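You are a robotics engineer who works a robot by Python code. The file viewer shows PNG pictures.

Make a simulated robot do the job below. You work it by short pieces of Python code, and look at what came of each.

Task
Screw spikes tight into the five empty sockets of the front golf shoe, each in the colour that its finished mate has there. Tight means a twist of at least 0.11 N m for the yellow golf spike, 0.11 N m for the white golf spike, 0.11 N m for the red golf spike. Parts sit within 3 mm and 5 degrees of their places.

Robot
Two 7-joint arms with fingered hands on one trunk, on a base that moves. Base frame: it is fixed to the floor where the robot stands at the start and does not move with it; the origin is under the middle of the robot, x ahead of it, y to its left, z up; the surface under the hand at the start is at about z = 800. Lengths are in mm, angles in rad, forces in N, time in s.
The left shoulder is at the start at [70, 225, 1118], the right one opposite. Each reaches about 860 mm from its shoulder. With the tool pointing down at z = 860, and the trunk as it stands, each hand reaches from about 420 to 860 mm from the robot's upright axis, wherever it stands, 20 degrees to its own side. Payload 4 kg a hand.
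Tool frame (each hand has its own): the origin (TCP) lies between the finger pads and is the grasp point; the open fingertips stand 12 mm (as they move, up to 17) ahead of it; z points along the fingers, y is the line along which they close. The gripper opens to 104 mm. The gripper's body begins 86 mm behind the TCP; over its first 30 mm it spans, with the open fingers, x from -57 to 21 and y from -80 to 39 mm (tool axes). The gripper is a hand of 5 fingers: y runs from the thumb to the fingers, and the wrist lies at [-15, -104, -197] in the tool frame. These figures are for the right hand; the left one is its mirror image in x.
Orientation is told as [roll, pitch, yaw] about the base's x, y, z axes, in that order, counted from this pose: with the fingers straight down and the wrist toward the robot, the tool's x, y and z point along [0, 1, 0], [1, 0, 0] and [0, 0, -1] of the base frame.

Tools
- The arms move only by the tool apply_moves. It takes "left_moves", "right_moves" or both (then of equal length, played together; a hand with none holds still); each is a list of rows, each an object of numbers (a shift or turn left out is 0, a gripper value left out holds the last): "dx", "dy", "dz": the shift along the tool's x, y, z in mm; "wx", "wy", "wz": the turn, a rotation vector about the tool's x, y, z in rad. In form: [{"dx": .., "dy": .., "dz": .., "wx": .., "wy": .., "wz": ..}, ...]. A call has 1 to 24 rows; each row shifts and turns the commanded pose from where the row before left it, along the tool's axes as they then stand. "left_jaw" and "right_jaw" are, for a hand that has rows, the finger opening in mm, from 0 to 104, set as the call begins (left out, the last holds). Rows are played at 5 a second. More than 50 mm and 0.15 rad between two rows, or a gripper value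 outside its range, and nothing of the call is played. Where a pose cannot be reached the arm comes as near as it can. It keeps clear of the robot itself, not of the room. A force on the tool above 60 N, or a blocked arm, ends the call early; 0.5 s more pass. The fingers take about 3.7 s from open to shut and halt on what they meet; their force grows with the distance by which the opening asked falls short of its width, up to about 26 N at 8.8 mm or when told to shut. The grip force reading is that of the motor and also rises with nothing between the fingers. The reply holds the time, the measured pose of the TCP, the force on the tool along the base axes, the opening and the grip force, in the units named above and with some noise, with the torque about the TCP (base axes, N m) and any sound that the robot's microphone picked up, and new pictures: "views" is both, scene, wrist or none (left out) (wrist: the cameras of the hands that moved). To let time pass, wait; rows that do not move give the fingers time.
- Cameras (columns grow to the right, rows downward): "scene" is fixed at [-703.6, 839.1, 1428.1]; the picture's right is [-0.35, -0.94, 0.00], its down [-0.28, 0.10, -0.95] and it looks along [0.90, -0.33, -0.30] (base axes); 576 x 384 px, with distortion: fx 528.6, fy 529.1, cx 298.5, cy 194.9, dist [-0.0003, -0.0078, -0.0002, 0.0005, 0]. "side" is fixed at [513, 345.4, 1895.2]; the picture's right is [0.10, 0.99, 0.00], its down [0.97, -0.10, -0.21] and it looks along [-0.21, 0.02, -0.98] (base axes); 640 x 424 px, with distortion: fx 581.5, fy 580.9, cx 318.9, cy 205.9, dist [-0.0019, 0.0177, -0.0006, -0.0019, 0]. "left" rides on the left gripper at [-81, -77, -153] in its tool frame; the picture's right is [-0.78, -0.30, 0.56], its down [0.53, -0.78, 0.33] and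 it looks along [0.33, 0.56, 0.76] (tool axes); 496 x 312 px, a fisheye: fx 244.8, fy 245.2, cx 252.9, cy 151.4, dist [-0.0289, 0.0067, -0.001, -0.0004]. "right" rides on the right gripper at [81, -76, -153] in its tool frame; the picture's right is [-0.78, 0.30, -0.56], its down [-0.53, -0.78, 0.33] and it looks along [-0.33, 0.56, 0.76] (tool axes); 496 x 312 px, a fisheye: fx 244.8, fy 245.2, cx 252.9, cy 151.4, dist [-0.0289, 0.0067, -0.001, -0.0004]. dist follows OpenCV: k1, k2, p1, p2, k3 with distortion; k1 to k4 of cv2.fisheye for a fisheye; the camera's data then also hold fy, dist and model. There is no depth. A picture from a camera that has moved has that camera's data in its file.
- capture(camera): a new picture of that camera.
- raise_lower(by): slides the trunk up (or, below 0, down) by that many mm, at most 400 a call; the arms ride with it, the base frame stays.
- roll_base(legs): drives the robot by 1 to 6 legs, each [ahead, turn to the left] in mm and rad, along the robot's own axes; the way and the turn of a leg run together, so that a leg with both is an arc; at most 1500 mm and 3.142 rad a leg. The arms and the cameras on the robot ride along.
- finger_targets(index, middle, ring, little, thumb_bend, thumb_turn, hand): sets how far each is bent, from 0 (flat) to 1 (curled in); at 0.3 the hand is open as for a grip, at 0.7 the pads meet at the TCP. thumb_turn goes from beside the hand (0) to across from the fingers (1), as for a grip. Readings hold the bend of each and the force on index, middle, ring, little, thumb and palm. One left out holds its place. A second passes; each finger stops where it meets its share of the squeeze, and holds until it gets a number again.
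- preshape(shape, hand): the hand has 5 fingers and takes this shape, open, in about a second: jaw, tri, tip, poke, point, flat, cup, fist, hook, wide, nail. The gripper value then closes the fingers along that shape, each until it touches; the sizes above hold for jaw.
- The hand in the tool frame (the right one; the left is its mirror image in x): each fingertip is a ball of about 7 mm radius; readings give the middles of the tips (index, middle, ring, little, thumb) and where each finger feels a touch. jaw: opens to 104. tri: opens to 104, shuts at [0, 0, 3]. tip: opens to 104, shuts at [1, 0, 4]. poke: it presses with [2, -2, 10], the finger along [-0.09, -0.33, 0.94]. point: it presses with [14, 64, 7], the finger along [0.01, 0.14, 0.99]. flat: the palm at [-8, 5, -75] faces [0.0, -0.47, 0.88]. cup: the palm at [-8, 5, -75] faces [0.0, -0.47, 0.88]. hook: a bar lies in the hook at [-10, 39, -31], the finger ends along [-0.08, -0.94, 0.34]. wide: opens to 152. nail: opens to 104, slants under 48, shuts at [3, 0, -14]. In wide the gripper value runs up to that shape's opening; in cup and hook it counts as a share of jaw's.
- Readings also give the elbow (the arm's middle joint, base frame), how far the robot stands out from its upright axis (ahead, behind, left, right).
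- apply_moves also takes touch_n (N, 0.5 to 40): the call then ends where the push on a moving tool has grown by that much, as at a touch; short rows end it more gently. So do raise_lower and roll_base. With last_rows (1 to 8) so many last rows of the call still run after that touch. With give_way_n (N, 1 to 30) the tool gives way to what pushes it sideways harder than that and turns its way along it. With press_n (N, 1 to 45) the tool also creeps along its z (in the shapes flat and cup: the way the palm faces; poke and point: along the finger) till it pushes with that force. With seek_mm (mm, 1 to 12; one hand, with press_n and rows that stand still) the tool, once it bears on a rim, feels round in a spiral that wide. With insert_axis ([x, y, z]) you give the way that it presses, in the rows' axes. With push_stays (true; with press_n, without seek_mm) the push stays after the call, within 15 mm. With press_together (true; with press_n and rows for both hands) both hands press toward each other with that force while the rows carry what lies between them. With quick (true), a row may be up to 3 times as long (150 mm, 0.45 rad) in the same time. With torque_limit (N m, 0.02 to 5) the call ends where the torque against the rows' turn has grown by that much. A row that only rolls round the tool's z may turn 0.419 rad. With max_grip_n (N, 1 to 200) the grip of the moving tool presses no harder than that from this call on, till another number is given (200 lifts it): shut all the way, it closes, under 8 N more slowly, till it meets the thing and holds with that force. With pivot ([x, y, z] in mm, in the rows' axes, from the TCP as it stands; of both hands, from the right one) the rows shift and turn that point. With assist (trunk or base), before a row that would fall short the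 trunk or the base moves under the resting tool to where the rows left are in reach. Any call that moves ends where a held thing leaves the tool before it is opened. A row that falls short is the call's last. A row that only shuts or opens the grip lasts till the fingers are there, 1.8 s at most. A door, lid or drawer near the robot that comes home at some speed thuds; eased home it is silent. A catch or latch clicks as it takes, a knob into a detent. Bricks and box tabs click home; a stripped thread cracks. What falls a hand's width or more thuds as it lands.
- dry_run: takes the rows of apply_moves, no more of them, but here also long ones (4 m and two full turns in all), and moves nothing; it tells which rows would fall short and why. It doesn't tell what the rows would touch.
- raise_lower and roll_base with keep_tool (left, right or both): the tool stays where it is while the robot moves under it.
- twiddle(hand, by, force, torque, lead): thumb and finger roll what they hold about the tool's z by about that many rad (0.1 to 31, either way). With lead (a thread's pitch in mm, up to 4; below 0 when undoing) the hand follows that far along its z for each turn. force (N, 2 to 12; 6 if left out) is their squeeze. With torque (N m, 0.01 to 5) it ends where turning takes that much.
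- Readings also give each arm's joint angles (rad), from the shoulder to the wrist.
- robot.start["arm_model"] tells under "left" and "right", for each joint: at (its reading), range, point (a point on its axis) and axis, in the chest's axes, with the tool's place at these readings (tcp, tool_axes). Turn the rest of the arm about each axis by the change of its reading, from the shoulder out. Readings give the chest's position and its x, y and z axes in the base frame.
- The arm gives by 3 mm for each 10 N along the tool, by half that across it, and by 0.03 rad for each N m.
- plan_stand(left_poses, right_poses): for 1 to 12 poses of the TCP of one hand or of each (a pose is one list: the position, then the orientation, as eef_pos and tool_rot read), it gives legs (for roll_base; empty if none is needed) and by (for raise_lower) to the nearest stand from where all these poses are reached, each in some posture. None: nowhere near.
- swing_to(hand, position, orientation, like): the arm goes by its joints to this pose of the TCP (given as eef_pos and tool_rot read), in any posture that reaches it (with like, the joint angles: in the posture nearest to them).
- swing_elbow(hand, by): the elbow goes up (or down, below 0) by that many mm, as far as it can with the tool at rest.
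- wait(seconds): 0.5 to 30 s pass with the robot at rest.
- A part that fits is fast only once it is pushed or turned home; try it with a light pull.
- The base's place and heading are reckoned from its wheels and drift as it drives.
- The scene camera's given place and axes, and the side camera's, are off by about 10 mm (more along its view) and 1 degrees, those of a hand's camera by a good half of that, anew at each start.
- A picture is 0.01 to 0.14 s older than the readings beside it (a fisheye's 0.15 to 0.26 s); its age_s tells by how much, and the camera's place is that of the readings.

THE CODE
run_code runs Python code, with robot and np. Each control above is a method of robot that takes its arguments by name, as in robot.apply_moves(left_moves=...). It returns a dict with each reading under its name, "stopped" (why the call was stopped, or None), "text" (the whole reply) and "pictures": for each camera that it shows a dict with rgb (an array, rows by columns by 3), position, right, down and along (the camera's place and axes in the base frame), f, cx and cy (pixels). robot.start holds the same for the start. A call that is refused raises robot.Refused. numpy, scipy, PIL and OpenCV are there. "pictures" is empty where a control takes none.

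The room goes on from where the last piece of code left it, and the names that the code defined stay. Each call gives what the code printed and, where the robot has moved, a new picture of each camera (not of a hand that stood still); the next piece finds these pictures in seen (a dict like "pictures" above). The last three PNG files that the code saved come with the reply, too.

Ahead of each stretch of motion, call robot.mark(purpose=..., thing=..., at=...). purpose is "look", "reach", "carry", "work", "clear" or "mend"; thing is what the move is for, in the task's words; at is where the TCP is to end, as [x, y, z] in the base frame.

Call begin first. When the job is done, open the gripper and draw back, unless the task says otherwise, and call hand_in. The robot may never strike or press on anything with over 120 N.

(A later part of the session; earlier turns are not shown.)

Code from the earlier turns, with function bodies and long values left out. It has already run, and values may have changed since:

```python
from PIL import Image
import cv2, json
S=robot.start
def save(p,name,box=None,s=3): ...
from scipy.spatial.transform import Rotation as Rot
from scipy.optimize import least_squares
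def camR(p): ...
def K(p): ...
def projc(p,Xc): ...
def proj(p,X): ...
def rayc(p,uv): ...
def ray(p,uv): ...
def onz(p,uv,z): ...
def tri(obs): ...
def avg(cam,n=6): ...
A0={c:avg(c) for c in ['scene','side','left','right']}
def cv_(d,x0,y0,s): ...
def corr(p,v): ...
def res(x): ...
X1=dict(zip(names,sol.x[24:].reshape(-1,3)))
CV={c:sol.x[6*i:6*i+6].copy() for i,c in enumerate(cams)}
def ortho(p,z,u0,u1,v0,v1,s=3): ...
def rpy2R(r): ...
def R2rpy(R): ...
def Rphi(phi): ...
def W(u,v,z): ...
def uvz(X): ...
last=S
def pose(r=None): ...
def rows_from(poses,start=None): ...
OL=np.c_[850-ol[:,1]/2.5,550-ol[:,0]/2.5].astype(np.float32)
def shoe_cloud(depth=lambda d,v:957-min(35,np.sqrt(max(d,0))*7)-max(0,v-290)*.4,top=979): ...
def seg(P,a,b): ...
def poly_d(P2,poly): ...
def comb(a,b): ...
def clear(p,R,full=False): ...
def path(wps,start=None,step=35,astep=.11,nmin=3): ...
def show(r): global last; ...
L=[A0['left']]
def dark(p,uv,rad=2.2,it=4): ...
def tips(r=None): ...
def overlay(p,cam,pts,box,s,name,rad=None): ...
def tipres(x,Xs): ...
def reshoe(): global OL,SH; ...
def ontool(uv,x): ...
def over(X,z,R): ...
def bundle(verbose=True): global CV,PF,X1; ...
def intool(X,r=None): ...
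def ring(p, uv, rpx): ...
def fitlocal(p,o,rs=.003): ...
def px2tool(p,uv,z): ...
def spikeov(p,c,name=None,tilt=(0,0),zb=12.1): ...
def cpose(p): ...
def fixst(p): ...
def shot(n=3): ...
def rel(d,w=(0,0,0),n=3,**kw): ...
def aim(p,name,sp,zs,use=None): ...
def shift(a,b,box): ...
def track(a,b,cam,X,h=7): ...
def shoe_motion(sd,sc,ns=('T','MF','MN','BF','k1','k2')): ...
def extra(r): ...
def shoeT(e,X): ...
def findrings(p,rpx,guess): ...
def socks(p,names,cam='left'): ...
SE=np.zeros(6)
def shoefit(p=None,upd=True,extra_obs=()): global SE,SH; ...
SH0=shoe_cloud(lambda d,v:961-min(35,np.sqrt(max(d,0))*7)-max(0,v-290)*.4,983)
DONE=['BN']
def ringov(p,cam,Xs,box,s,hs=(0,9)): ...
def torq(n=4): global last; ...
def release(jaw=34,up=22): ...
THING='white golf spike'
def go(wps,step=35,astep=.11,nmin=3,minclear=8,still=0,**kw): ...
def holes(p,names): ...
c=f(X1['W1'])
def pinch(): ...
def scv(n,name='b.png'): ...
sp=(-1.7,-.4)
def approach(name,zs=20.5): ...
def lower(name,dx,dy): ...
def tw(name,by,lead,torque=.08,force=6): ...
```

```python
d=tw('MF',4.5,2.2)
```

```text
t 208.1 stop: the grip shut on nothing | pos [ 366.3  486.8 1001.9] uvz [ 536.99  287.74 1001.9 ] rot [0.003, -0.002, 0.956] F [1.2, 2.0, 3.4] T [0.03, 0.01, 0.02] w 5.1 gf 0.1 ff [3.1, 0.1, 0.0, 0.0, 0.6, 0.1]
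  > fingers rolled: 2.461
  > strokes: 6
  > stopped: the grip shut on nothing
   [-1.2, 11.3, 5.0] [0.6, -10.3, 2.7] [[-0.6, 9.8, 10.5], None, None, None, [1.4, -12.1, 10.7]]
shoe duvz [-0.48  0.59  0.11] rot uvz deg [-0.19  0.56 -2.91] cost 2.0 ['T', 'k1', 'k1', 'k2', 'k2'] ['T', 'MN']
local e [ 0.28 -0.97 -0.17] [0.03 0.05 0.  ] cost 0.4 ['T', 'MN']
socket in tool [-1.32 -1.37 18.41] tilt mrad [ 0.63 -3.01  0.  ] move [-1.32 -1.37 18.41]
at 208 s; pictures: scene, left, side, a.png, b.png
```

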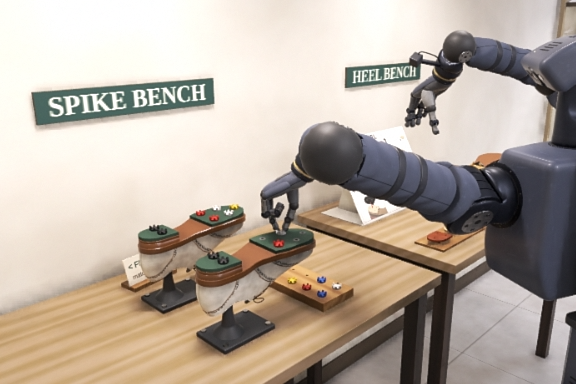

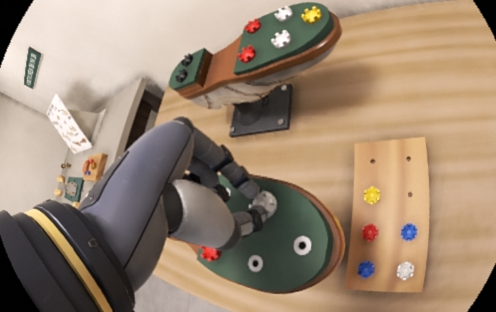

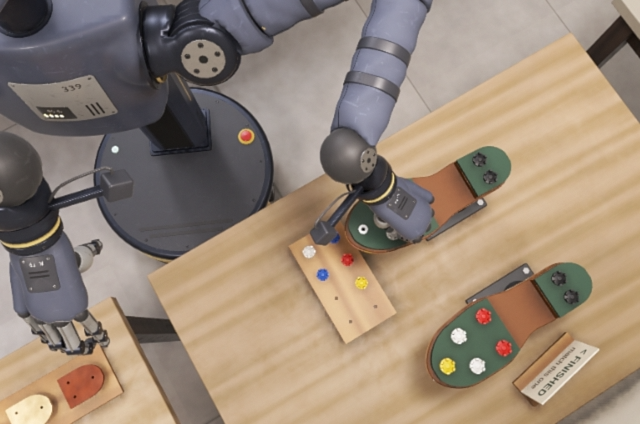

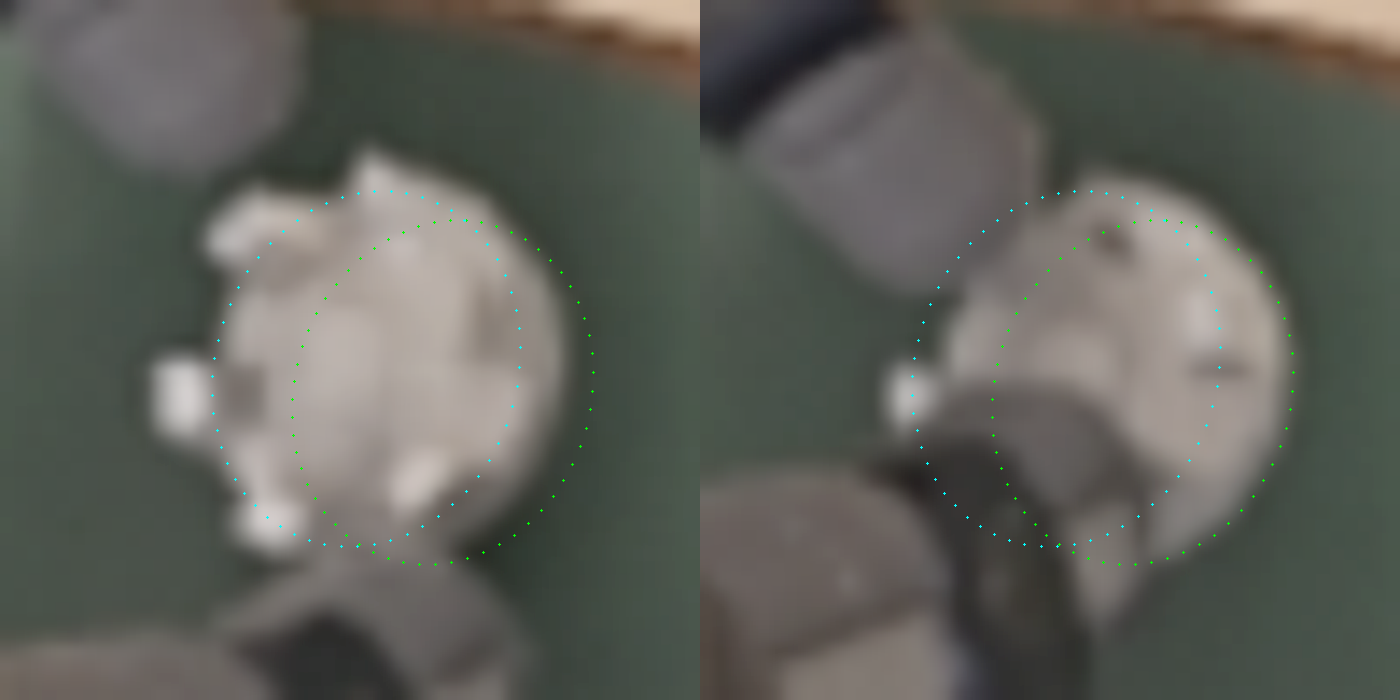

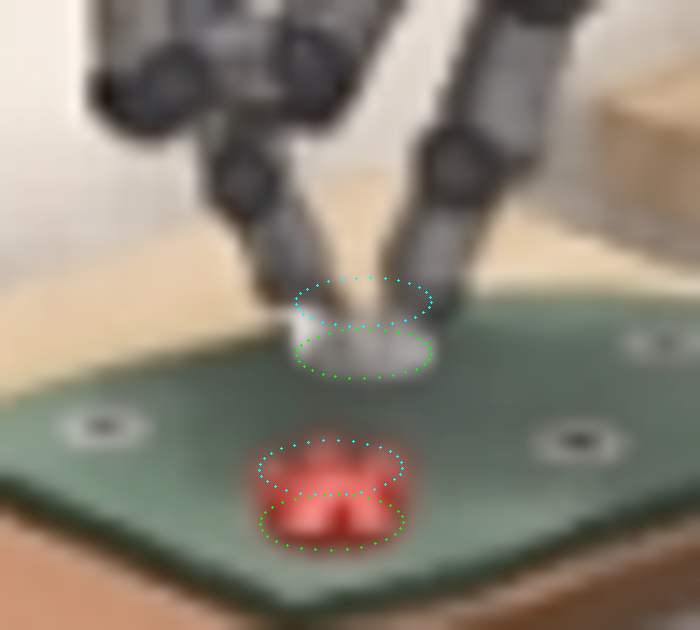

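```python
robot.mark(purpose='mend',thing=THING,at=[float(x) for x in np.round(X1['MF']+[0,0,13])])
r=show(robot.apply_moves(left_moves=[dict(dz=-1),{},{},{},dict(dx=-.7,dz=2.5),dict(dz=2),dict(dz=.8),{},{},{}],left_jaw=27)); extra(r)
p=shot(); d,w=aim(p,'MF',(-.4,-.6),12.7)
```

```text
t 210.9 stop: None | pos [365.6 486.  995.4] uvz [536.02 287.31 995.4 ] rot [0.005, 0.0, 0.956] F [-1.4, -0.4, 1.0] T [0.0, 0.01, 0.03] w 29.6 gf 0.1 ff [0.0, 0.1, 0.1, 0.0, 0.0, 0.0]
  > left joints allow a turn about the tool's z of: [2.793, -2.094]
   [-0.4, 20.7, 4.2] [0.3, -22.0, 3.6] None
local e [-0.95 -0.94 -0.78] [-0.06 -0.16 -0.07] cost 0.9 ['T', 'MN']
socket in tool [-1.25 -1.38 13.76] tilt mrad [-0.15 -4.45  0.  ] move [-0.79 -0.78  1.07]
at 211 s; pictures: scene, left, side
```

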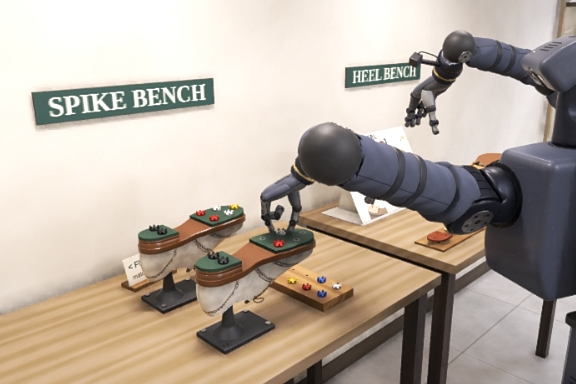

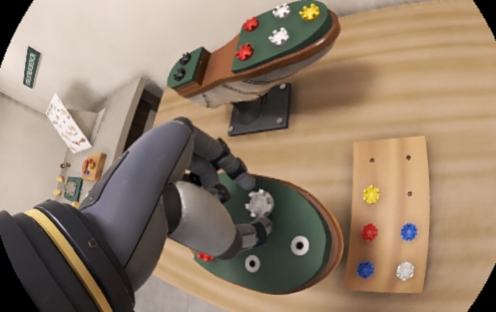

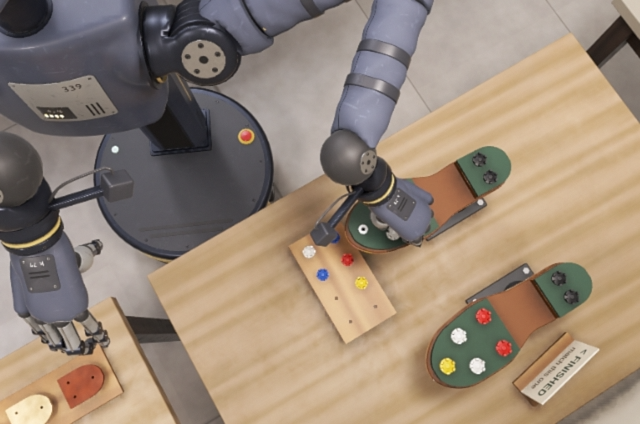

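```python
robot.mark(purpose='work',thing=THING,at=[float(x) for x in np.round(X1['MF']+[0,0,13])])
def lowgrip(d,press=6):
    r=show(robot.apply_moves(left_moves=[dict(dx=float(d[0]),dy=float(d[1]),dz=float(d[2])),{},{},{},{}],left_jaw=17,max_grip_n=12,press_n=press)); extra(r); return r
def wrist(n,press=8,jaw=12,lim=.17,piv=(-.5,-.8,0),st=.03,pre=2):
    kw=dict(left_jaw=jaw,max_grip_n=12) if jaw is not None else {}
    if lim: kw['torque_limit']=lim
    r=show(robot.apply_moves(left_moves=[{}]*pre+[dict(wz=st)]*n,press_n=press,pivot=list(piv),**kw)); extra(r); return r
def look(name):
    p=shot(); shoefit(p); d,w=aim(p,name,(0,0),0); Image.fromarray(np.hstack([spikeov(L[-2],d,zb=d[2]),spikeov(L[-1],d,zb=d[2])])).save('a.png'); return d
r=lowgrip((-.8,-.8,.6)); p=shot()
assert r['left_gripper_width']>13
r=wrist(10); o=torq(3); d=look('MF')
```

```text
t 212.4 stop: None | pos [366.7 484.6 993.5] uvz [536.43 285.57 993.5 ] rot [0.001, -0.004, 0.958] F [1.3, 1.1, 5.5] T [0.03, 0.0, 0.03] w 21.1 gf 11.9 ff [12.3, 0.1, 0.0, 0.1, 9.6, 0.0]
  > left joints allow a turn about the tool's z of: [2.793, -2.094]
   [-0.1, 14.7, 2.2] [0.3, -16.5, 3.0] [[-1.4, 11.7, 4.2], None, None, None, [-0.1, -11.6, 3.6]]
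t 217.2 stop: None | pos [366.8 484.8 993.4] uvz [536.6  285.71 993.4 ] rot [0.003, -0.007, 0.667] F [-1.1, 2.0, 7.2] T [0.02, -0.04, 0.17] w 21.0 gf 12.0 ff [14.2, 0.1, 0.0, 0.0, 12.1, 0.0]
  > left joints allow a turn about the tool's z of: [2.618, -2.443]
   [-0.1, 14.7, 3.1] [-2.4, -16.0, 1.9] [[-2.2, 11.9, 4.5], None, None, None, [-1.3, -11.3, 3.8]]
[[ 0.02  0.01  0.2  -1.7   2.6   8.   14.2  12.4 ]
 [ 0.04 -0.01  0.18 -0.7   1.4   7.8  14.2  12.3 ]
 [ 0.03 -0.01  0.2  -1.6   1.1   8.2  16.5  12.1 ]]
mean Tz 0.193
shoe duvz [-0.59  0.4   0.04] rot uvz deg [-0.06  0.5  -2.93] cost 2.0 ['T', 'k1', 'k1', 'k2', 'k2'] ['T', 'MN']
local e [-0.41 -1.34  0.02] [-0.05 -0.    0.51] cost 0.8 ['T', 'MN']
socket in tool [-0.53 -1.13 10.88] tilt mrad [ 6.89 -5.28  0.  ] move [-0.53 -1.13 10.88]
at 219 s; pictures: scene, left, side, a.png
```

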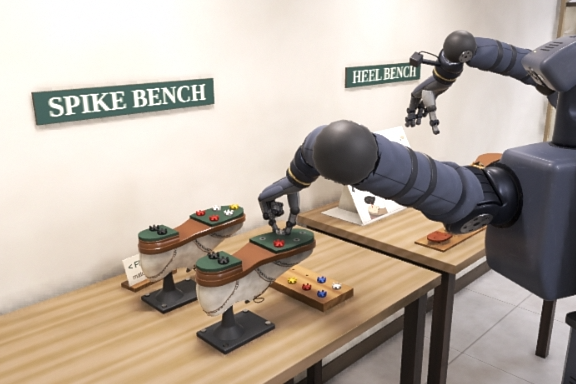

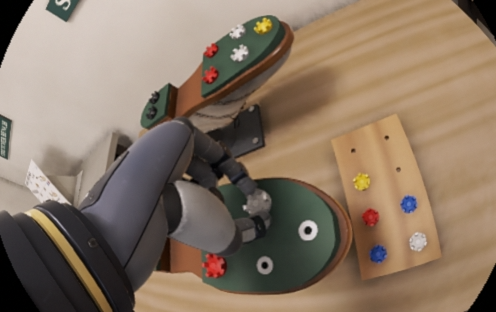

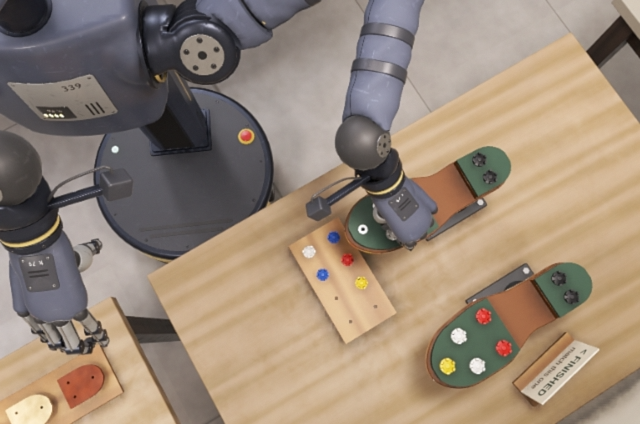

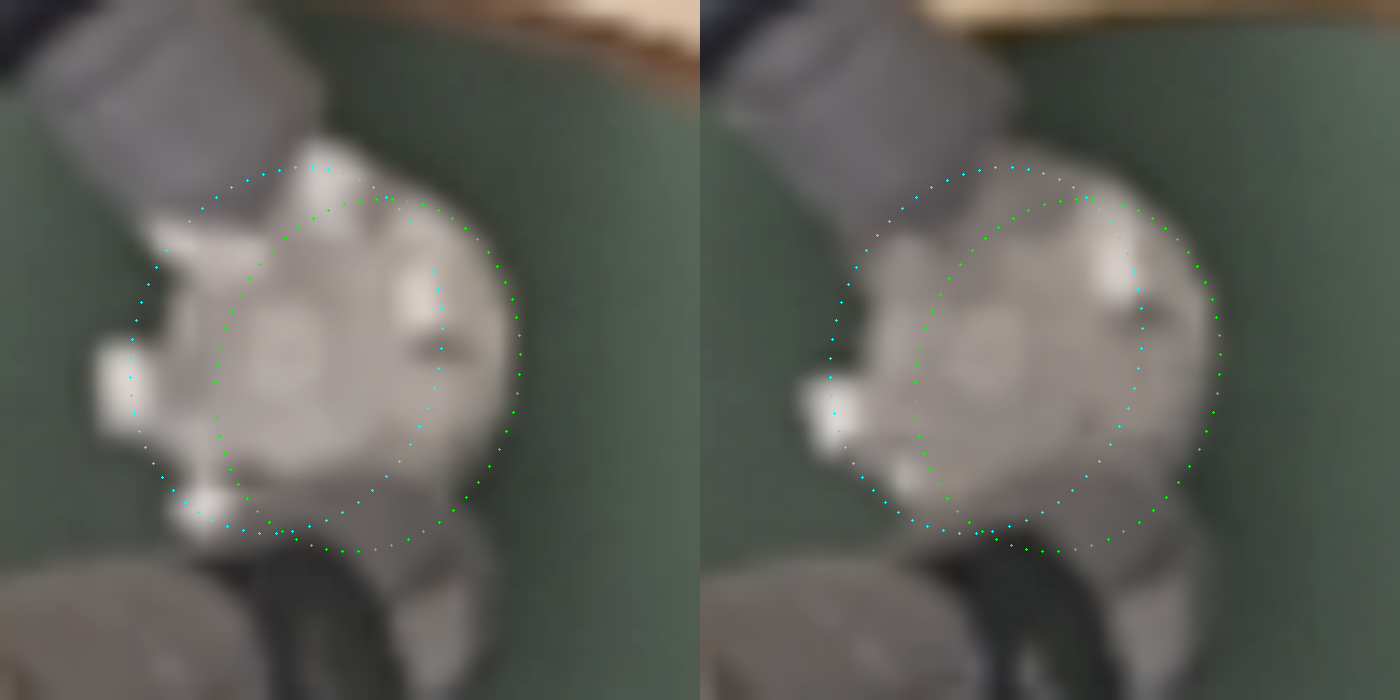

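```python
r=wrist(4,press=1.5,jaw=None,lim=None,pre=0,st=.025); o=torq(4); extra(last); d=look('MF')
```

```text
t 220.1 stop: None | pos [366.2 485.6 993.8] uvz [536.39 286.69 993.8 ] rot [0.006, -0.002, 0.562] F [0.3, 0.6, 1.6] T [-0.03, -0.01, 0.19] w 19.5 gf 12.2 ff [12.9, 0.0, 0.1, 0.0, 12.2, 0.0]
  > left joints allow a turn about the tool's z of: [2.443, -2.618]
   [1.0, 15.1, 3.7] [-0.8, -17.4, 1.4] [[-1.2, 11.0, 4.4], None, None, None, [0.1, -12.2, 3.1]]
[[ 0.01  0.    0.2  -1.3   0.9   1.9  12.7  12.4 ]
 [ 0.02 -0.01  0.2   0.3   1.9   2.2  12.8  12.3 ]
 [-0.03  0.01  0.22 -0.7   1.3   2.6  12.8  12.4 ]
 [ 0.04  0.03  0.2  -0.2   0.9   3.1  12.8  12.2 ]]
mean Tz 0.205
   [1.0, 15.1, 3.7] [0.1, -17.0, 2.2] [[-1.2, 10.4, 3.8], None, None, None, [1.4, -12.0, 2.7]]
shoe duvz [-0.55  0.38  0.12] rot uvz deg [-0.06  0.44 -2.92] cost 1.1 ['T', 'k1', 'k1', 'k2', 'k2'] ['T', 'MN']
local e [ 0.48 -0.71 -0.08] [ 0.04  0.05 -0.05] cost 0.3 ['T', 'MN']
socket in tool [-0.03 -1.36 11.33] tilt mrad [ 2.65 -5.12  0.  ] move [-0.03 -1.36 11.33]
at 222 s; pictures: scene, left, side, a.png
```

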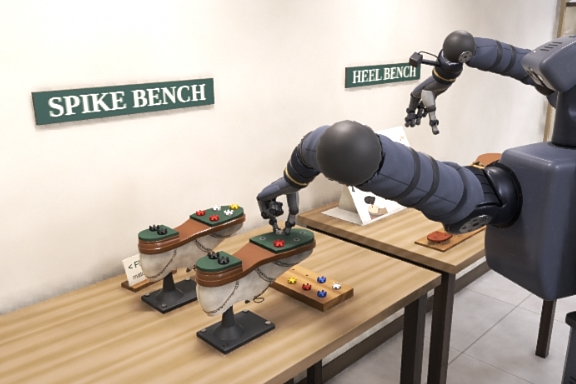

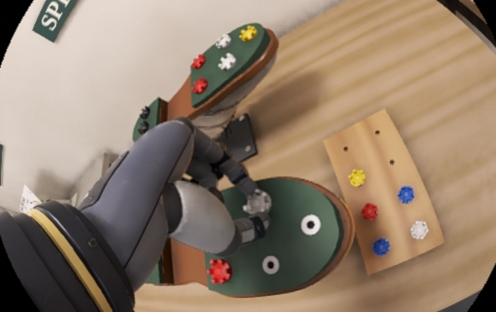

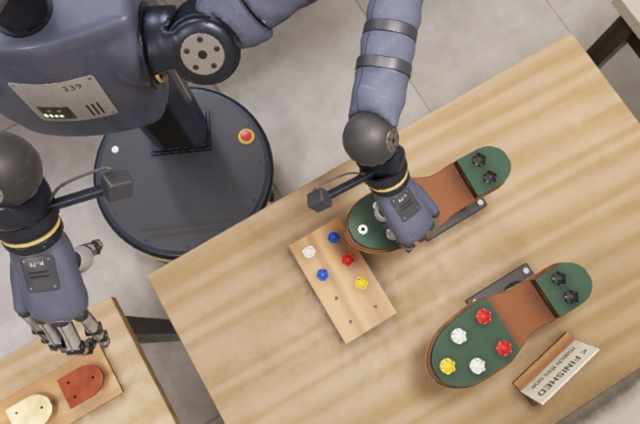

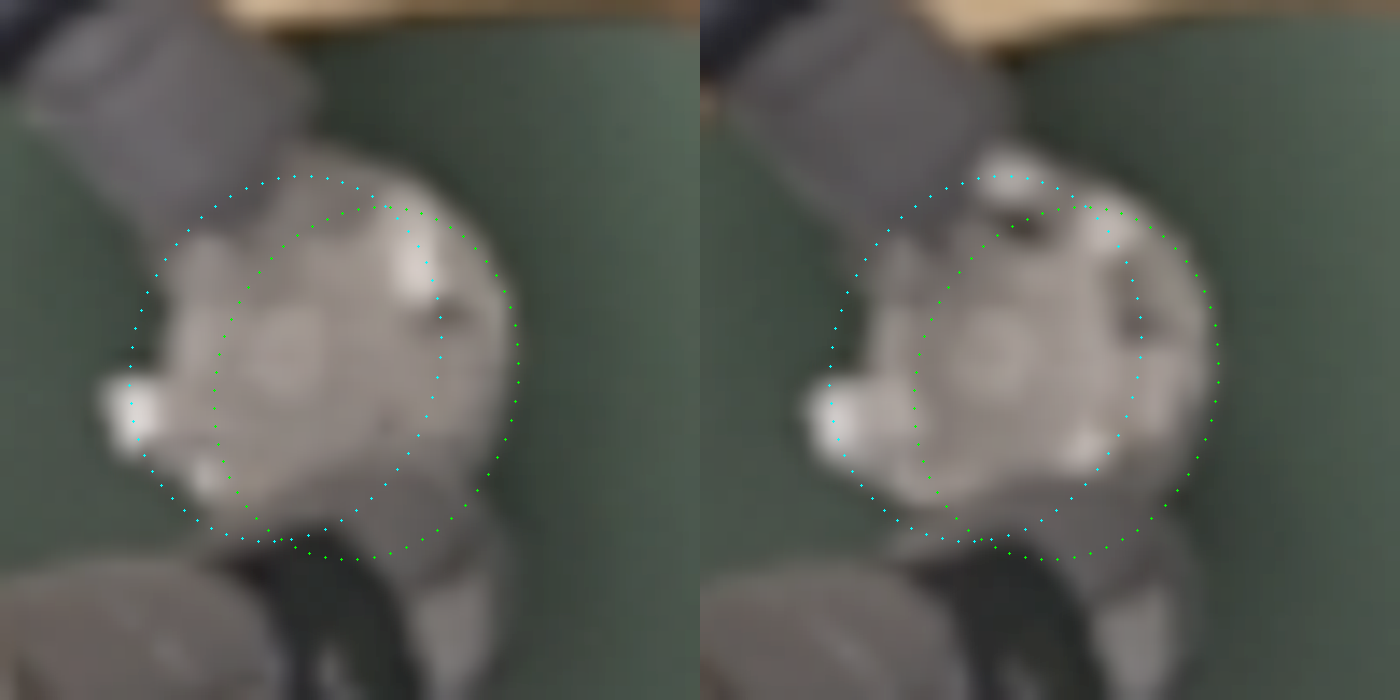

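```python
r=release()
t=uvz(X1['W2']); Rg=Rphi(35)
wps=[(W(510,225,1028),Rphi(20)),(W(474,150,995),Rphi(32)),(W(470,148,900),Rg),(W(t[0],t[1],846),Rg)]
ps=path(wps); print([round(clear(*q)) for q in ps],[round(clear(np.r_[X1['W2'][:2],z],Rg)) for z in (834,848)]); dr=robot.dry_run(left_moves=rows_from(ps))['text'].split('\n')[0]; print(dr)
assert 'every row' in dr
robot.mark(purpose='reach',thing=THING,at=[360,345,834])
r=go(wps,still=3,minclear=14,views='both'); print(r['left_joint angles'])
X1['H3']=np.r_[X1['W1'][:2],X1['H'][2]]
p=shot(); overlay(p,'left',[X1[n] for n in ['W2','B1','B2','R1','Y','H','H2','H3']],(0,0,496,312),3,'a.png'); c=intool(X1['W2']); print(c); spikeov(p,c,'b.png',zb=c[2]+5.05);
```

```text
t 223.5 stop: None | pos [ 366.1  483.2 1014.6] uvz [ 535.29  284.56 1014.6 ] rot [0.003, -0.002, 0.556] F [-0.4, -1.0, 0.0] T [-0.02, -0.03, -0.03] w 32.6 gf 0.0 ff [0.1, 0.0, 0.0, 0.0, 0.0, 0.1]
  > left joints allow a turn about the tool's z of: [2.443, -2.618]
   [0.5, 23.7, 3.9] [0.3, -24.1, 3.6] None
[27, 33, 34, 25, 10, 9, 4, 6, 9, 10, 14] [22, 13]
left hand would fall short: row 8 (row 8: joint 4 at its end (1 is at the shoulder); short by 37.0 mm and 0.017 rad; another posture of the arm reaches the last pose; with assist the robot looks for a place from which the rows are in reach)
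Traceback (most recent call last):
  File "code50", line 6, in <module>
    assert 'every row' in dr
           ^^^^^^^^^^^^^^^^^
AssertionError
at 223 s; pictures: scene, left, side
```

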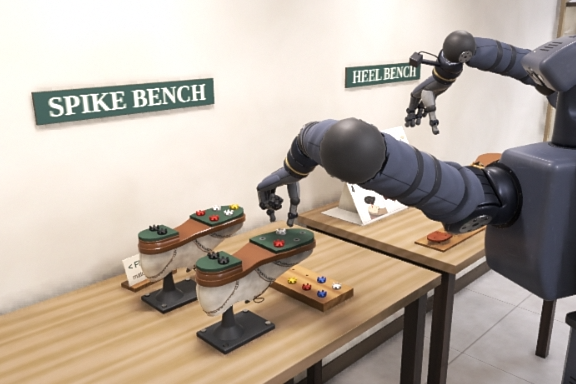

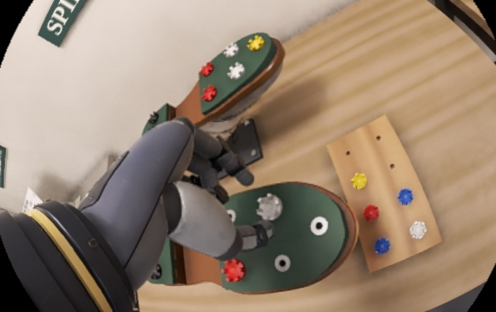

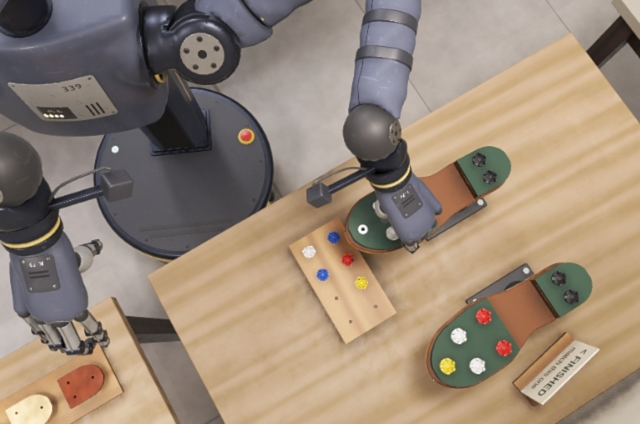

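```python
def cloudov(p,cam,P,box,s):
    q=corr(p,CV[cam]); im=np.array(Image.fromarray(p['rgb']).crop(box).resize(((box[2]-box[0])*s,(box[3]-box[1])*s),Image.BICUBIC)); im=(255*(im/255.)**.75).astype(np.uint8)
    m=np.zeros(im.shape[:2],np.uint8)
    for uv in (proj(q,P)+.5-box[:2])*s: cv2.circle(m,(int(uv[0]),int(uv[1])),1,255,-1)
    m=cv2.morphologyEx(m,cv2.MORPH_CLOSE,cv2.getStructuringElement(cv2.MORPH_ELLIPSE,(61,61)))
    cs,_=cv2.findContours(m,cv2.RETR_EXTERNAL,cv2.CHAIN_APPROX_NONE); cv2.drawContours(im,cs,-1,(255,0,255),1); return im
Image.fromarray(np.hstack([cloudov(L[2],'left',SH0,(30,40,170,210),5),cloudov(L[4],'left',SH0,(20,30,160,200),5)])).save('a.png')
Image.fromarray(cloudov(A0['scene'],'scene',SH0,(235,215,325,305),10)).save('b.png')
```

```text
at 223 s; pictures: a.png, b.png
```

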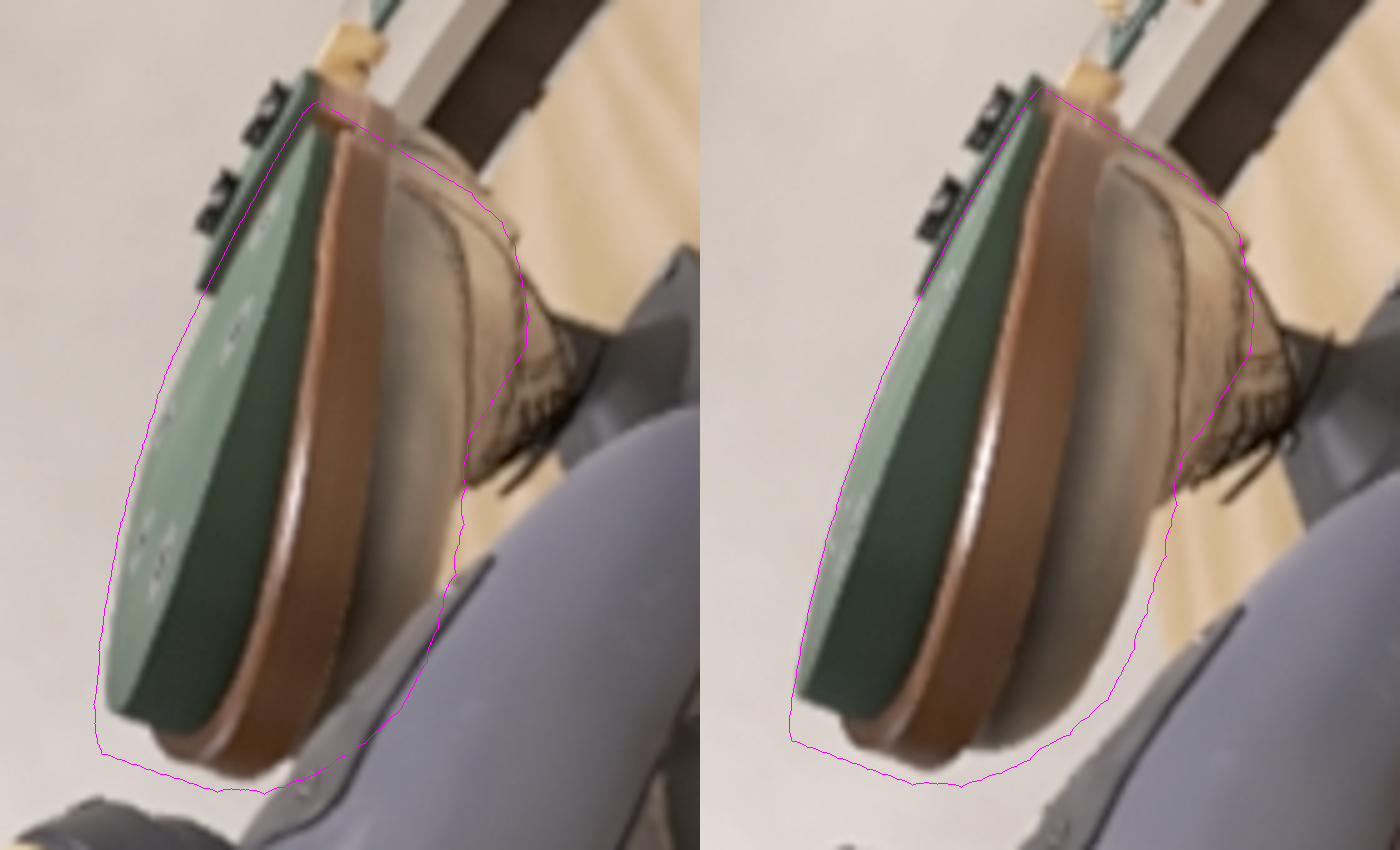

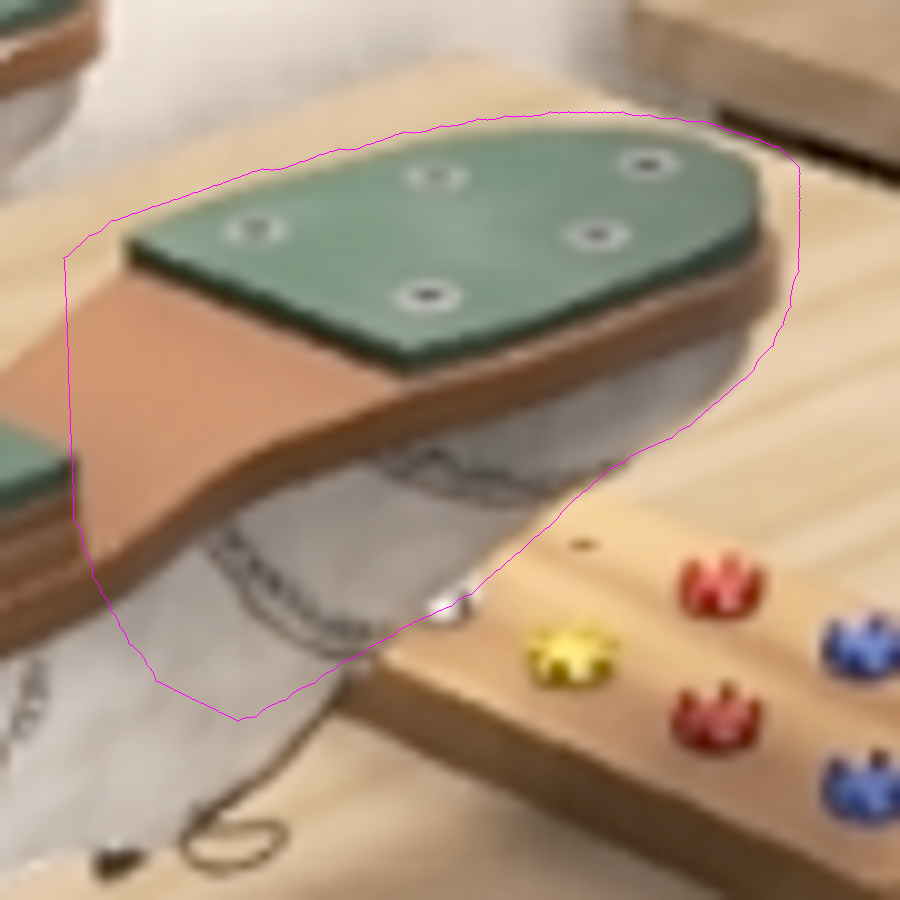

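```python
def shoe_cloud2():
    pts=[]
    for u in np.arange(460,580,2.):
        for v in np.arange(214,380,2.):
            d=cv2.pointPolygonTest(OL,(u,v),True)-2
            if d>=0:
                zb=963-min(35,np.sqrt(max(d-1.5,0))*6.6)-max(0,v-285)*.55; zt=983 if d>3 else 975
                zs=np.r_[np.arange(zt,zb,-2.),zb] if d<8 else [zt,zb+4,zb+2,zb]
                pts+=[W(u,v,z) for z in zs]
    return np.array(pts)
SH0=shoe_cloud2(); SH=shoeT(SE,SH0); print(len(SH))
Image.fromarray(np.hstack([cloudov(L[4],'left',SH0,(20,30,160,200),5),cloudov(A0['scene'],'scene',SH0,(235,215,325,300),10)])).save('a.png')
def Rlean(phi,ty=0,tx=0): return Rphi(phi)@Rot.from_rotvec(np.radians([tx,ty,0])).as_matrix()
for n in ('Y','R1'):
    for tx in (0,-5,-10):
        print(n,'tx',tx,' ty=',(-20,-10,0,10,20,30,40))
        for phi in (30,50,70,80,90,100,110,120,135,150,180):
            print('  ',phi,[round(clear(np.r_[X1[n][:2],841.5],Rlean(phi,ty,tx))) for ty in (-20,-10,0,10,20,30,40)])
```

```text
26896
Y tx 0  ty= (-20, -10, 0, 10, 20, 30, 40)
   30 [-35, -32, -20, -4, 15, 30, 41]
   50 [-24, -19, -12, 2, 21, 35, 46]
   70 [-4, -9, -7, 0, 15, 30, 41]
   80 [3, -4, -5, -1, 11, 24, 35]
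   90 [8, 3, -2, -1, 7, 19, 30]
   100 [12, 9, 3, 1, 5, 14, 25]
   110 [16, 15, 10, 5, 4, 10, 21]
   120 [17, 18, 15, 10, 6, 8, 16]
   135 [17, 19, 19, 17, 12, 8, 10]
   150 [20, 17, 18, 19, 16, 11, 8]
   180 [32, 22, 14, 11, 12, 12, 8]
Y tx -5  ty= (-20, -10, 0, 10, 20, 30, 40)
   30 [-35, -27, -19, -4, 15, 31, 42]
   50 [-15, -15, -10, 2, 21, 35, 46]
   70 [1, -5, -5, 2, 15, 29, 40]
   80 [6, 0, -3, 2, 11, 24, 35]
   90 [12, 7, 2, 2, 9, 20, 30]
   100 [17, 14, 7, 4, 8, 17, 27]
   110 [19, 18, 13, 8, 8, 15, 23]
   120 [20, 21, 19, 13, 11, 14, 20]
   135 [21, 22, 22, 20, 17, 14, 16]
   150 [23, 21, 22, 22, 20, 16, 13]
   180 [34, 24, 17, 15, 17, 16, 13]
Y tx -10  ty= (-20, -10, 0, 10, 20, 30, 40)
   30 [-27, -22, -17, -4, 16, 31, 43]
   50 [-7, -11, -8, 3, 20, 35, 45]
   70 [4, -2, -3, 3, 15, 29, 39]
   80 [10, 4, 1, 4, 13, 25, 35]
   90 [16, 11, 5, 5, 12, 22, 31]
   100 [20, 17, 11, 8, 12, 21, 28]
   110 [23, 21, 17, 13, 14, 20, 26]
   120 [24, 25, 23, 19, 17, 20, 25]
   135 [26, 27, 27, 25, 23, 21, 23]
   150 [28, 26, 26, 27, 25, 23, 21]
   180 [37, 26, 20, 18, 20, 20, 17]
R1 tx 0  ty= (-20, -10, 0, 10, 20, 30, 40)
   30 [-20, -22, -24, -20, -8, 8, 22]
   50 [-13, -14, -19, -17, -11, 2, 16]
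   70 [-8, -8, -11, -15, -12, -6, 6]
   80 [-6, -6, -8, -12, -12, -7, 1]
   90 [-5, -4, -5, -9, -12, -9, -3]
   100 [-3, -3, -3, -6, -11, -10, -6]
   110 [-2, -3, -2, -4, -9, -10, -8]
   120 [0, -3, -2, -3, -7, -10, -10]
   135 [5, -3, -5, -4, -6, -10, -12]
   150 [11, -2, -6, -8, -7, -10, -14]
   180 [22, 4, -8, -14, -17, -17, -21]
R1 tx -5  ty= (-20, -10, 0, 10, 20, 30, 40)
   30 [-15, -17, -21, -17, -8, 8, 22]
   50 [-9, -10, -15, -15, -9, 1, 15]
   70 [-4, -4, -7, -11, -9, -4, 7]
   80 [-2, -1, -3, -8, -9, -6, 2]
   90 [-1, 1, -1, -4, -9, -7, -1]
   100 [0, 2, 1, -2, -7, -7, -3]
   110 [1, 1, 2, 0, -4, -7, -5]
   120 [2, 0, 2, 2, -2, -7, -7]
   135 [7, 0, -1, 1, -1, -6, -9]
   150 [12, 1, -3, -3, -3, -5, -10]
   180 [22, 6, -5, -11, -12, -12, -17]
R1 tx -10  ty= (-20, -10, 0, 10, 20, 30, 40)
   30 [-11, -14, -18, -15, -7, 8, 21]
   50 [-4, -6, -10, -12, -8, 1, 14]
   70 [1, 0, -3, -8, -7, -2, 7]
   80 [2, 3, 0, -5, -7, -3, 5]
   90 [3, 4, 3, -1, -6, -4, 2]
   100 [3, 5, 5, 2, -3, -4, 0]
   110 [4, 5, 6, 4, 0, -4, -2]
   120 [5, 3, 5, 5, 1, -3, -3]
   135 [9, 3, 2, 4, 3, -2, -5]
   150 [13, 4, 0, 1, 2, -1, -6]
   180 [22, 8, -3, -7, -8, -8, -12]
at 223 s; pictures: a.png
```

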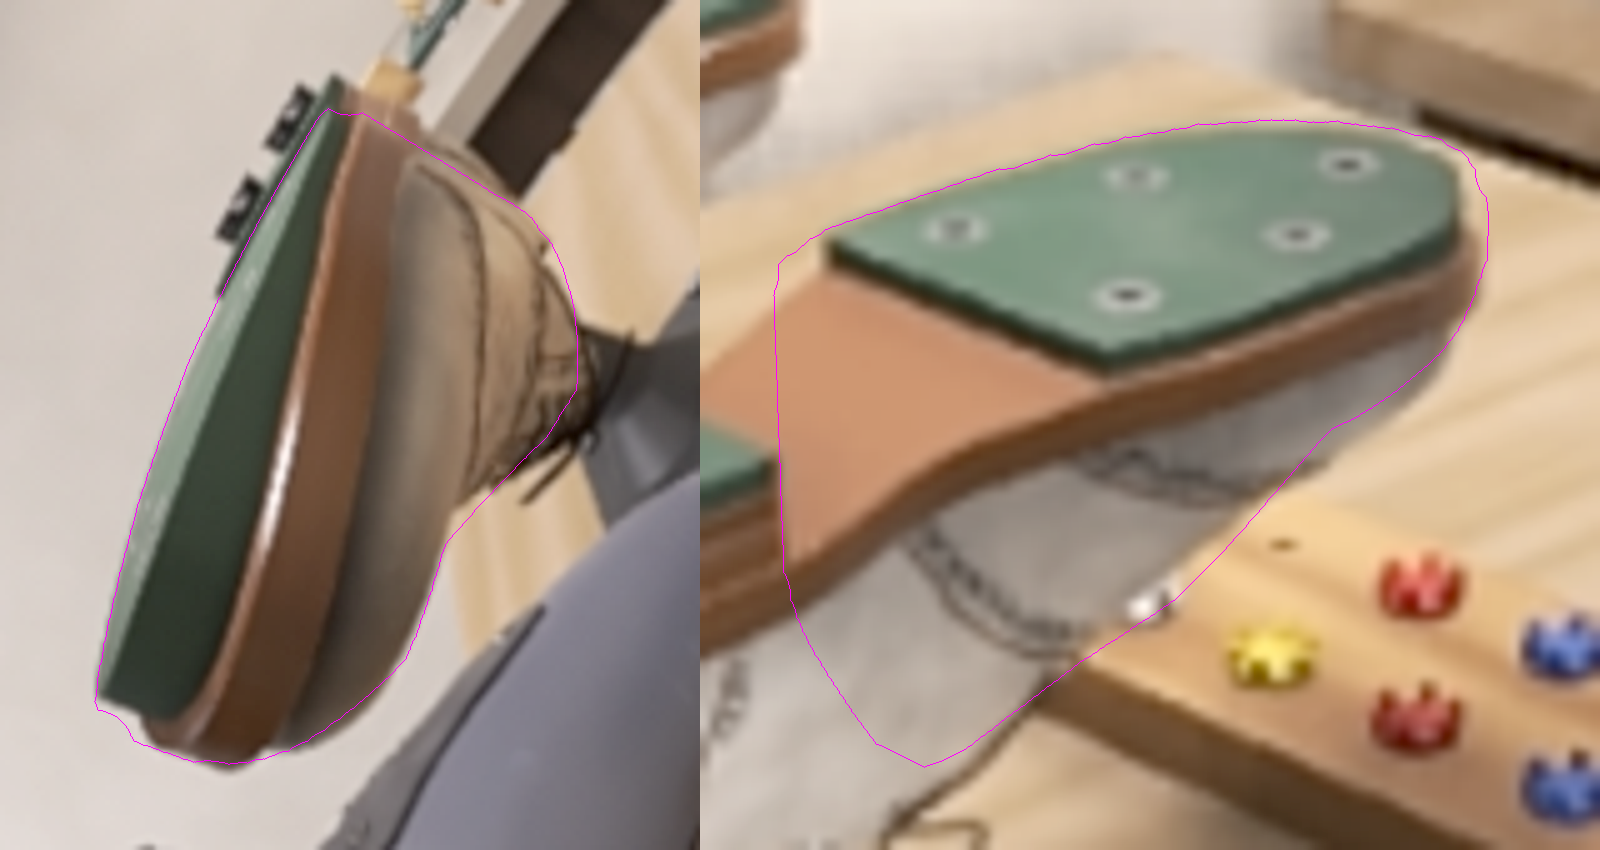

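```python
AM=S['arm_model']['left']; q0=np.array(AM['at']); RNG=np.array(AM['range']); PT=np.array(AM['point']); AX=np.array(AM['axis'])
def fk(q):
    Rm=np.eye(3); t=np.zeros(3); pts=[]
    for i in range(7):
        pts.append(Rm@PT[i]+t); Ri=Rot.from_rotvec(AX[i]*(q[i]-q0[i])).as_matrix(); t=Rm@(PT[i]-Ri@PT[i])+t; Rm=Rm@Ri
    return Rm@np.array(AM['tcp'])+t,Rm@np.array(AM['tool_axes']).T,pts
qn=np.array(last['left_joint angles']); print(qn,fk(qn)[0]+last['chest position'],last['left_eef_pos'])
def ik(p,R,dz=0,head=0,qs=None):
    B=Rot.from_euler('z',head).as_matrix(); pc=B.T@(p-[0,0,1118.5+dz]); Rc=B.T@R; mid=RNG.mean(1)
    def res(q):
        a,b,_=fk(q); m=np.minimum(q-RNG[:,0],RNG[:,1]-q)
        return np.r_[a-pc,300*Rot.from_matrix(b@Rc.T).as_rotvec(),3*np.exp(-m*3)]
    s=least_squares(res,qn if qs is None else qs,bounds=(RNG[:,0],RNG[:,1]),max_nfev=60)
    q=s.x; return q,np.abs(s.fun[:6]).max(),np.minimum(q-RNG[:,0],RNG[:,1]-q).min()
cands={'W2 50':(np.r_[X1['W2'][:2],834],Rphi(50)),'W2 up':(W(471,130,1010),Rphi(50)),'Y115':(np.r_[X1['Y'][:2],834],Rphi(115)),'R1 110':(np.r_[X1['R1'][:2],825],Rphi(110)),'R1 out':(W(540,150,880),Rphi(100)),'Ylean':(np.r_[X1['Y'][:2],834],Rlean(50,20)),'R1lean':(np.r_[X1['R1'][:2],834],Rlean(25,35)),'BFlean':(X1['BF']+[0,0,15],Rlean(25,35)),'MN':(X1['MN']+[0,0,15],Rphi(30)),'T':(X1['T']+[0,0,15],Rphi(30)),'T0':(X1['T']+[0,0,15],Rphi(5))}
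for k,(pp,RR) in cands.items():
    print(k,[(dz,)+tuple(np.round(ik(pp,RR,dz)[1:],2).tolist()) for dz in (0,100,200,300)])
```

```text
[ 0.72  2.15 -0.67  2.26  1.42 -1.02  1.04] [ 366.89  484.66 1016.59] [366.1, 483.2, 1014.6]
W2 50 [(0, 0.06, 0.09), (100, 0.03, 0.26), (200, 0.01, 0.33), (300, 0.03, 0.48)]
W2 up [(0, 0.04, 0.13), (100, 0.07, 0.08), (200, 0.05, 0.16), (300, 0.03, 0.25)]
Y115 [(0, 2.35, 0.0), (100, 0.11, 0.0), (200, 0.04, 0.13), (300, 0.02, 0.25)]
R1 110 [(0, 10.91, 0.0), (100, 0.91, 0.0), (200, 0.05, 0.11), (300, 0.03, 0.21)]
R1 out [(0, 0.1, 0.01), (100, 2.18, 0.0), (200, 0.07, 0.04), (300, 0.03, 0.18)]
Ylean [(0, 0.02, 0.24), (100, 0.01, 0.36), (200, 0.05, 0.43), (300, 0.0, 0.63)]
R1lean [(0, 0.03, 0.16), (100, 0.02, 0.25), (200, 0.01, 0.36), (300, 0.03, 0.44)]
BFlean [(0, 0.01, 0.36), (100, 0.01, 0.36), (200, 0.01, 0.3), (300, 0.01, 0.45)]
MN [(0, 0.05, 0.05), (100, 0.06, 0.01), (200, 0.03, 0.11), (300, 0.01, 0.32)]
T [(0, 0.05, 0.09), (100, 0.06, 0.05), (200, 0.03, 0.15), (300, 0.01, 0.35)]
T0 [(0, 0.04, 0.1), (100, 0.05, 0.06), (200, 0.03, 0.16), (300, 0.01, 0.36)]
at 223 s; pictures: none, as the robot has not moved
```

```python
robot.mark(purpose='reach',thing=THING,at=[360,345,834])
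r=show(robot.raise_lower(by=300,keep_tool='left')); print(r['left_joint angles'],r['left_elbow'],r['chest position'],r['right_eef_pos'])
t=uvz(X1['W2'])
for phi in (20,35,50):
    Rg=Rphi(phi)
    wps=[(W(510,215,1030),Rphi(7+(phi-7)*.45)),(W(470,132,995),Rphi(phi*.9)),(W(462,132,900),Rg),(W(t[0],t[1],845),Rg)]
    ps=path(wps); print(phi,[round(clear(*q)) for q in ps],[round(clear(np.r_[X1['W2'][:2],z],Rg)) for z in (834,848)]); dr=robot.dry_run(left_moves=rows_from(ps))['text'].split('\n')[0]; print(dr)
for nm,ps in dict(Y=[(W(620,180,1020),Rphi(80)),(W(610,180,880),Rphi(115)),cands['Y115']],R=[(W(600,150,1020),Rphi(80)),cands['R1 out'],cands['R1 110']]).items():
    print(nm,robot.dry_run(left_moves=rows_from(ps))['text'].split('\n')[0])
```

```text
t 228.3 stop: None | pos [ 366.6  484.  1014.5] uvz [ 536.08  285.07 1014.5 ] rot [0.003, 0.0, 0.556] F [-0.2, -0.6, 0.9] T [0.04, 0.02, -0.02] w 32.7 gf 0.1 ff [0.0, 0.1, 0.0, 0.1, 0.0, 0.1]
[0.555, 1.639, -1.363, 2.08, 0.265, -0.791, 1.791] [72.0, 557.3, 1418.6] [0.6, -0.3, 1417.3] [434.2, 82.6, 1487.7]
20 [28, 35, 36, 27, 24, 25, 21, 21, 18, 12, 12] [19, 10]
every row is in reach
35 [28, 35, 36, 27, 27, 30, 24, 27, 26, 19, 20] [27, 18]
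every row is in reach
50 [27, 34, 36, 35, 26, 35, 40, 35, 39, 39, 31, 29] [36, 28]
every row is in reach
Y every row is in reach
R every row is in reach
at 228 s; pictures: scene, right, side
```

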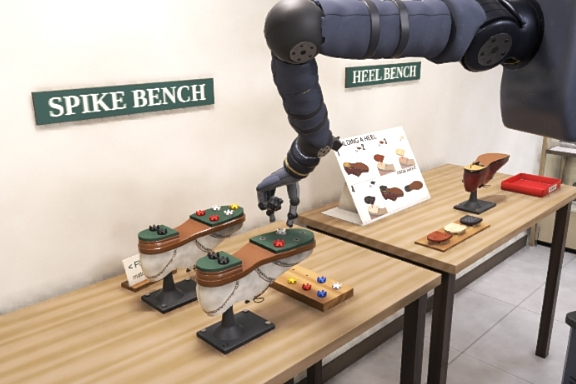

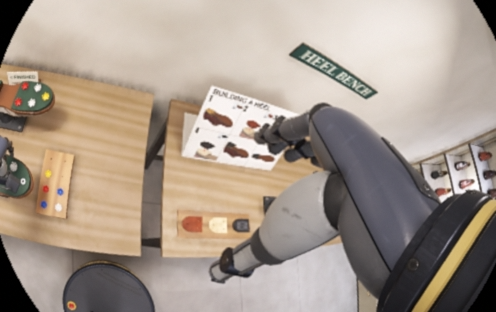

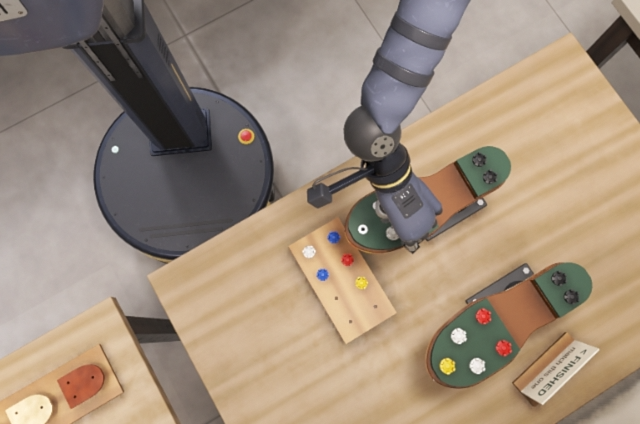

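```python
r=show(robot.preshape(shape='nail',hand='left')); print(r['left_fingertips'])
Rg=Rphi(45)
wps=[(W(510,215,1030),Rphi(24)),(W(470,136,995),Rphi(41)),(W(464,138,900),Rg),(W(t[0],t[1],842),Rg)]
r=go(wps,still=3,minclear=14,left_jaw=33,views='both'); print(r['left_joint angles'],r['left_fingertips'])
X1['H3']=np.r_[X1['W1'][:2],X1['H'][2]]
p=shot(); overlay(p,'left',[X1[n] for n in ['W2','B1','B2','R1','Y','H','H2','H3']]+list(tips()),(0,0,496,312),3,'a.png'); c=intool(X1['W2']); print(c)
sc=avg('scene',4); overlay(sc,'scene',list(tips()),(290,215,380,305),10,'b.png');
```

```text
t 229.2 stop: None | pos [ 366.3  483.9 1016.1] uvz [ 535.77  285.11 1016.1 ] rot [0.003, 0.0, 0.556] F [0.1, 0.0, -1.1] T [-0.01, 0.07, -0.02] w 91.1 gf 0.1 ff [0.0, 0.0, 0.0, 0.0, 0.1, 0.1]
[[0.6, 59.1, 2.0], [8.7, -3.4, -46.7], [24.6, -6.8, -55.9], [36.8, -8.7, -62.2], [0.4, -58.7, 2.1]]
rows 12 clear 23.1
t 232.4 stop: None | pos [361.1 344.7 841.3] uvz [472.54 160.99 841.3 ] rot [0.003, 0.001, 1.215] F [0.9, 0.2, -0.2] T [0.02, 0.0, 0.0] w 33.4 gf 0.0 ff [0.0, 0.0, 0.1, 0.1, 0.0, 0.0]
[0.435, 0.874, -1.393, 1.71, 0.194, -1.475, 2.41] [[-2.1, 24.0, -14.3], [8.7, -3.4, -46.7], [24.6, -6.8, -55.9], [36.8, -7.9, -62.1], [-2.2, -23.7, -14.7]]
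[ 1.33 -0.24 14.26]
at 232 s; pictures: scene, left, side, a.png, b.png
```

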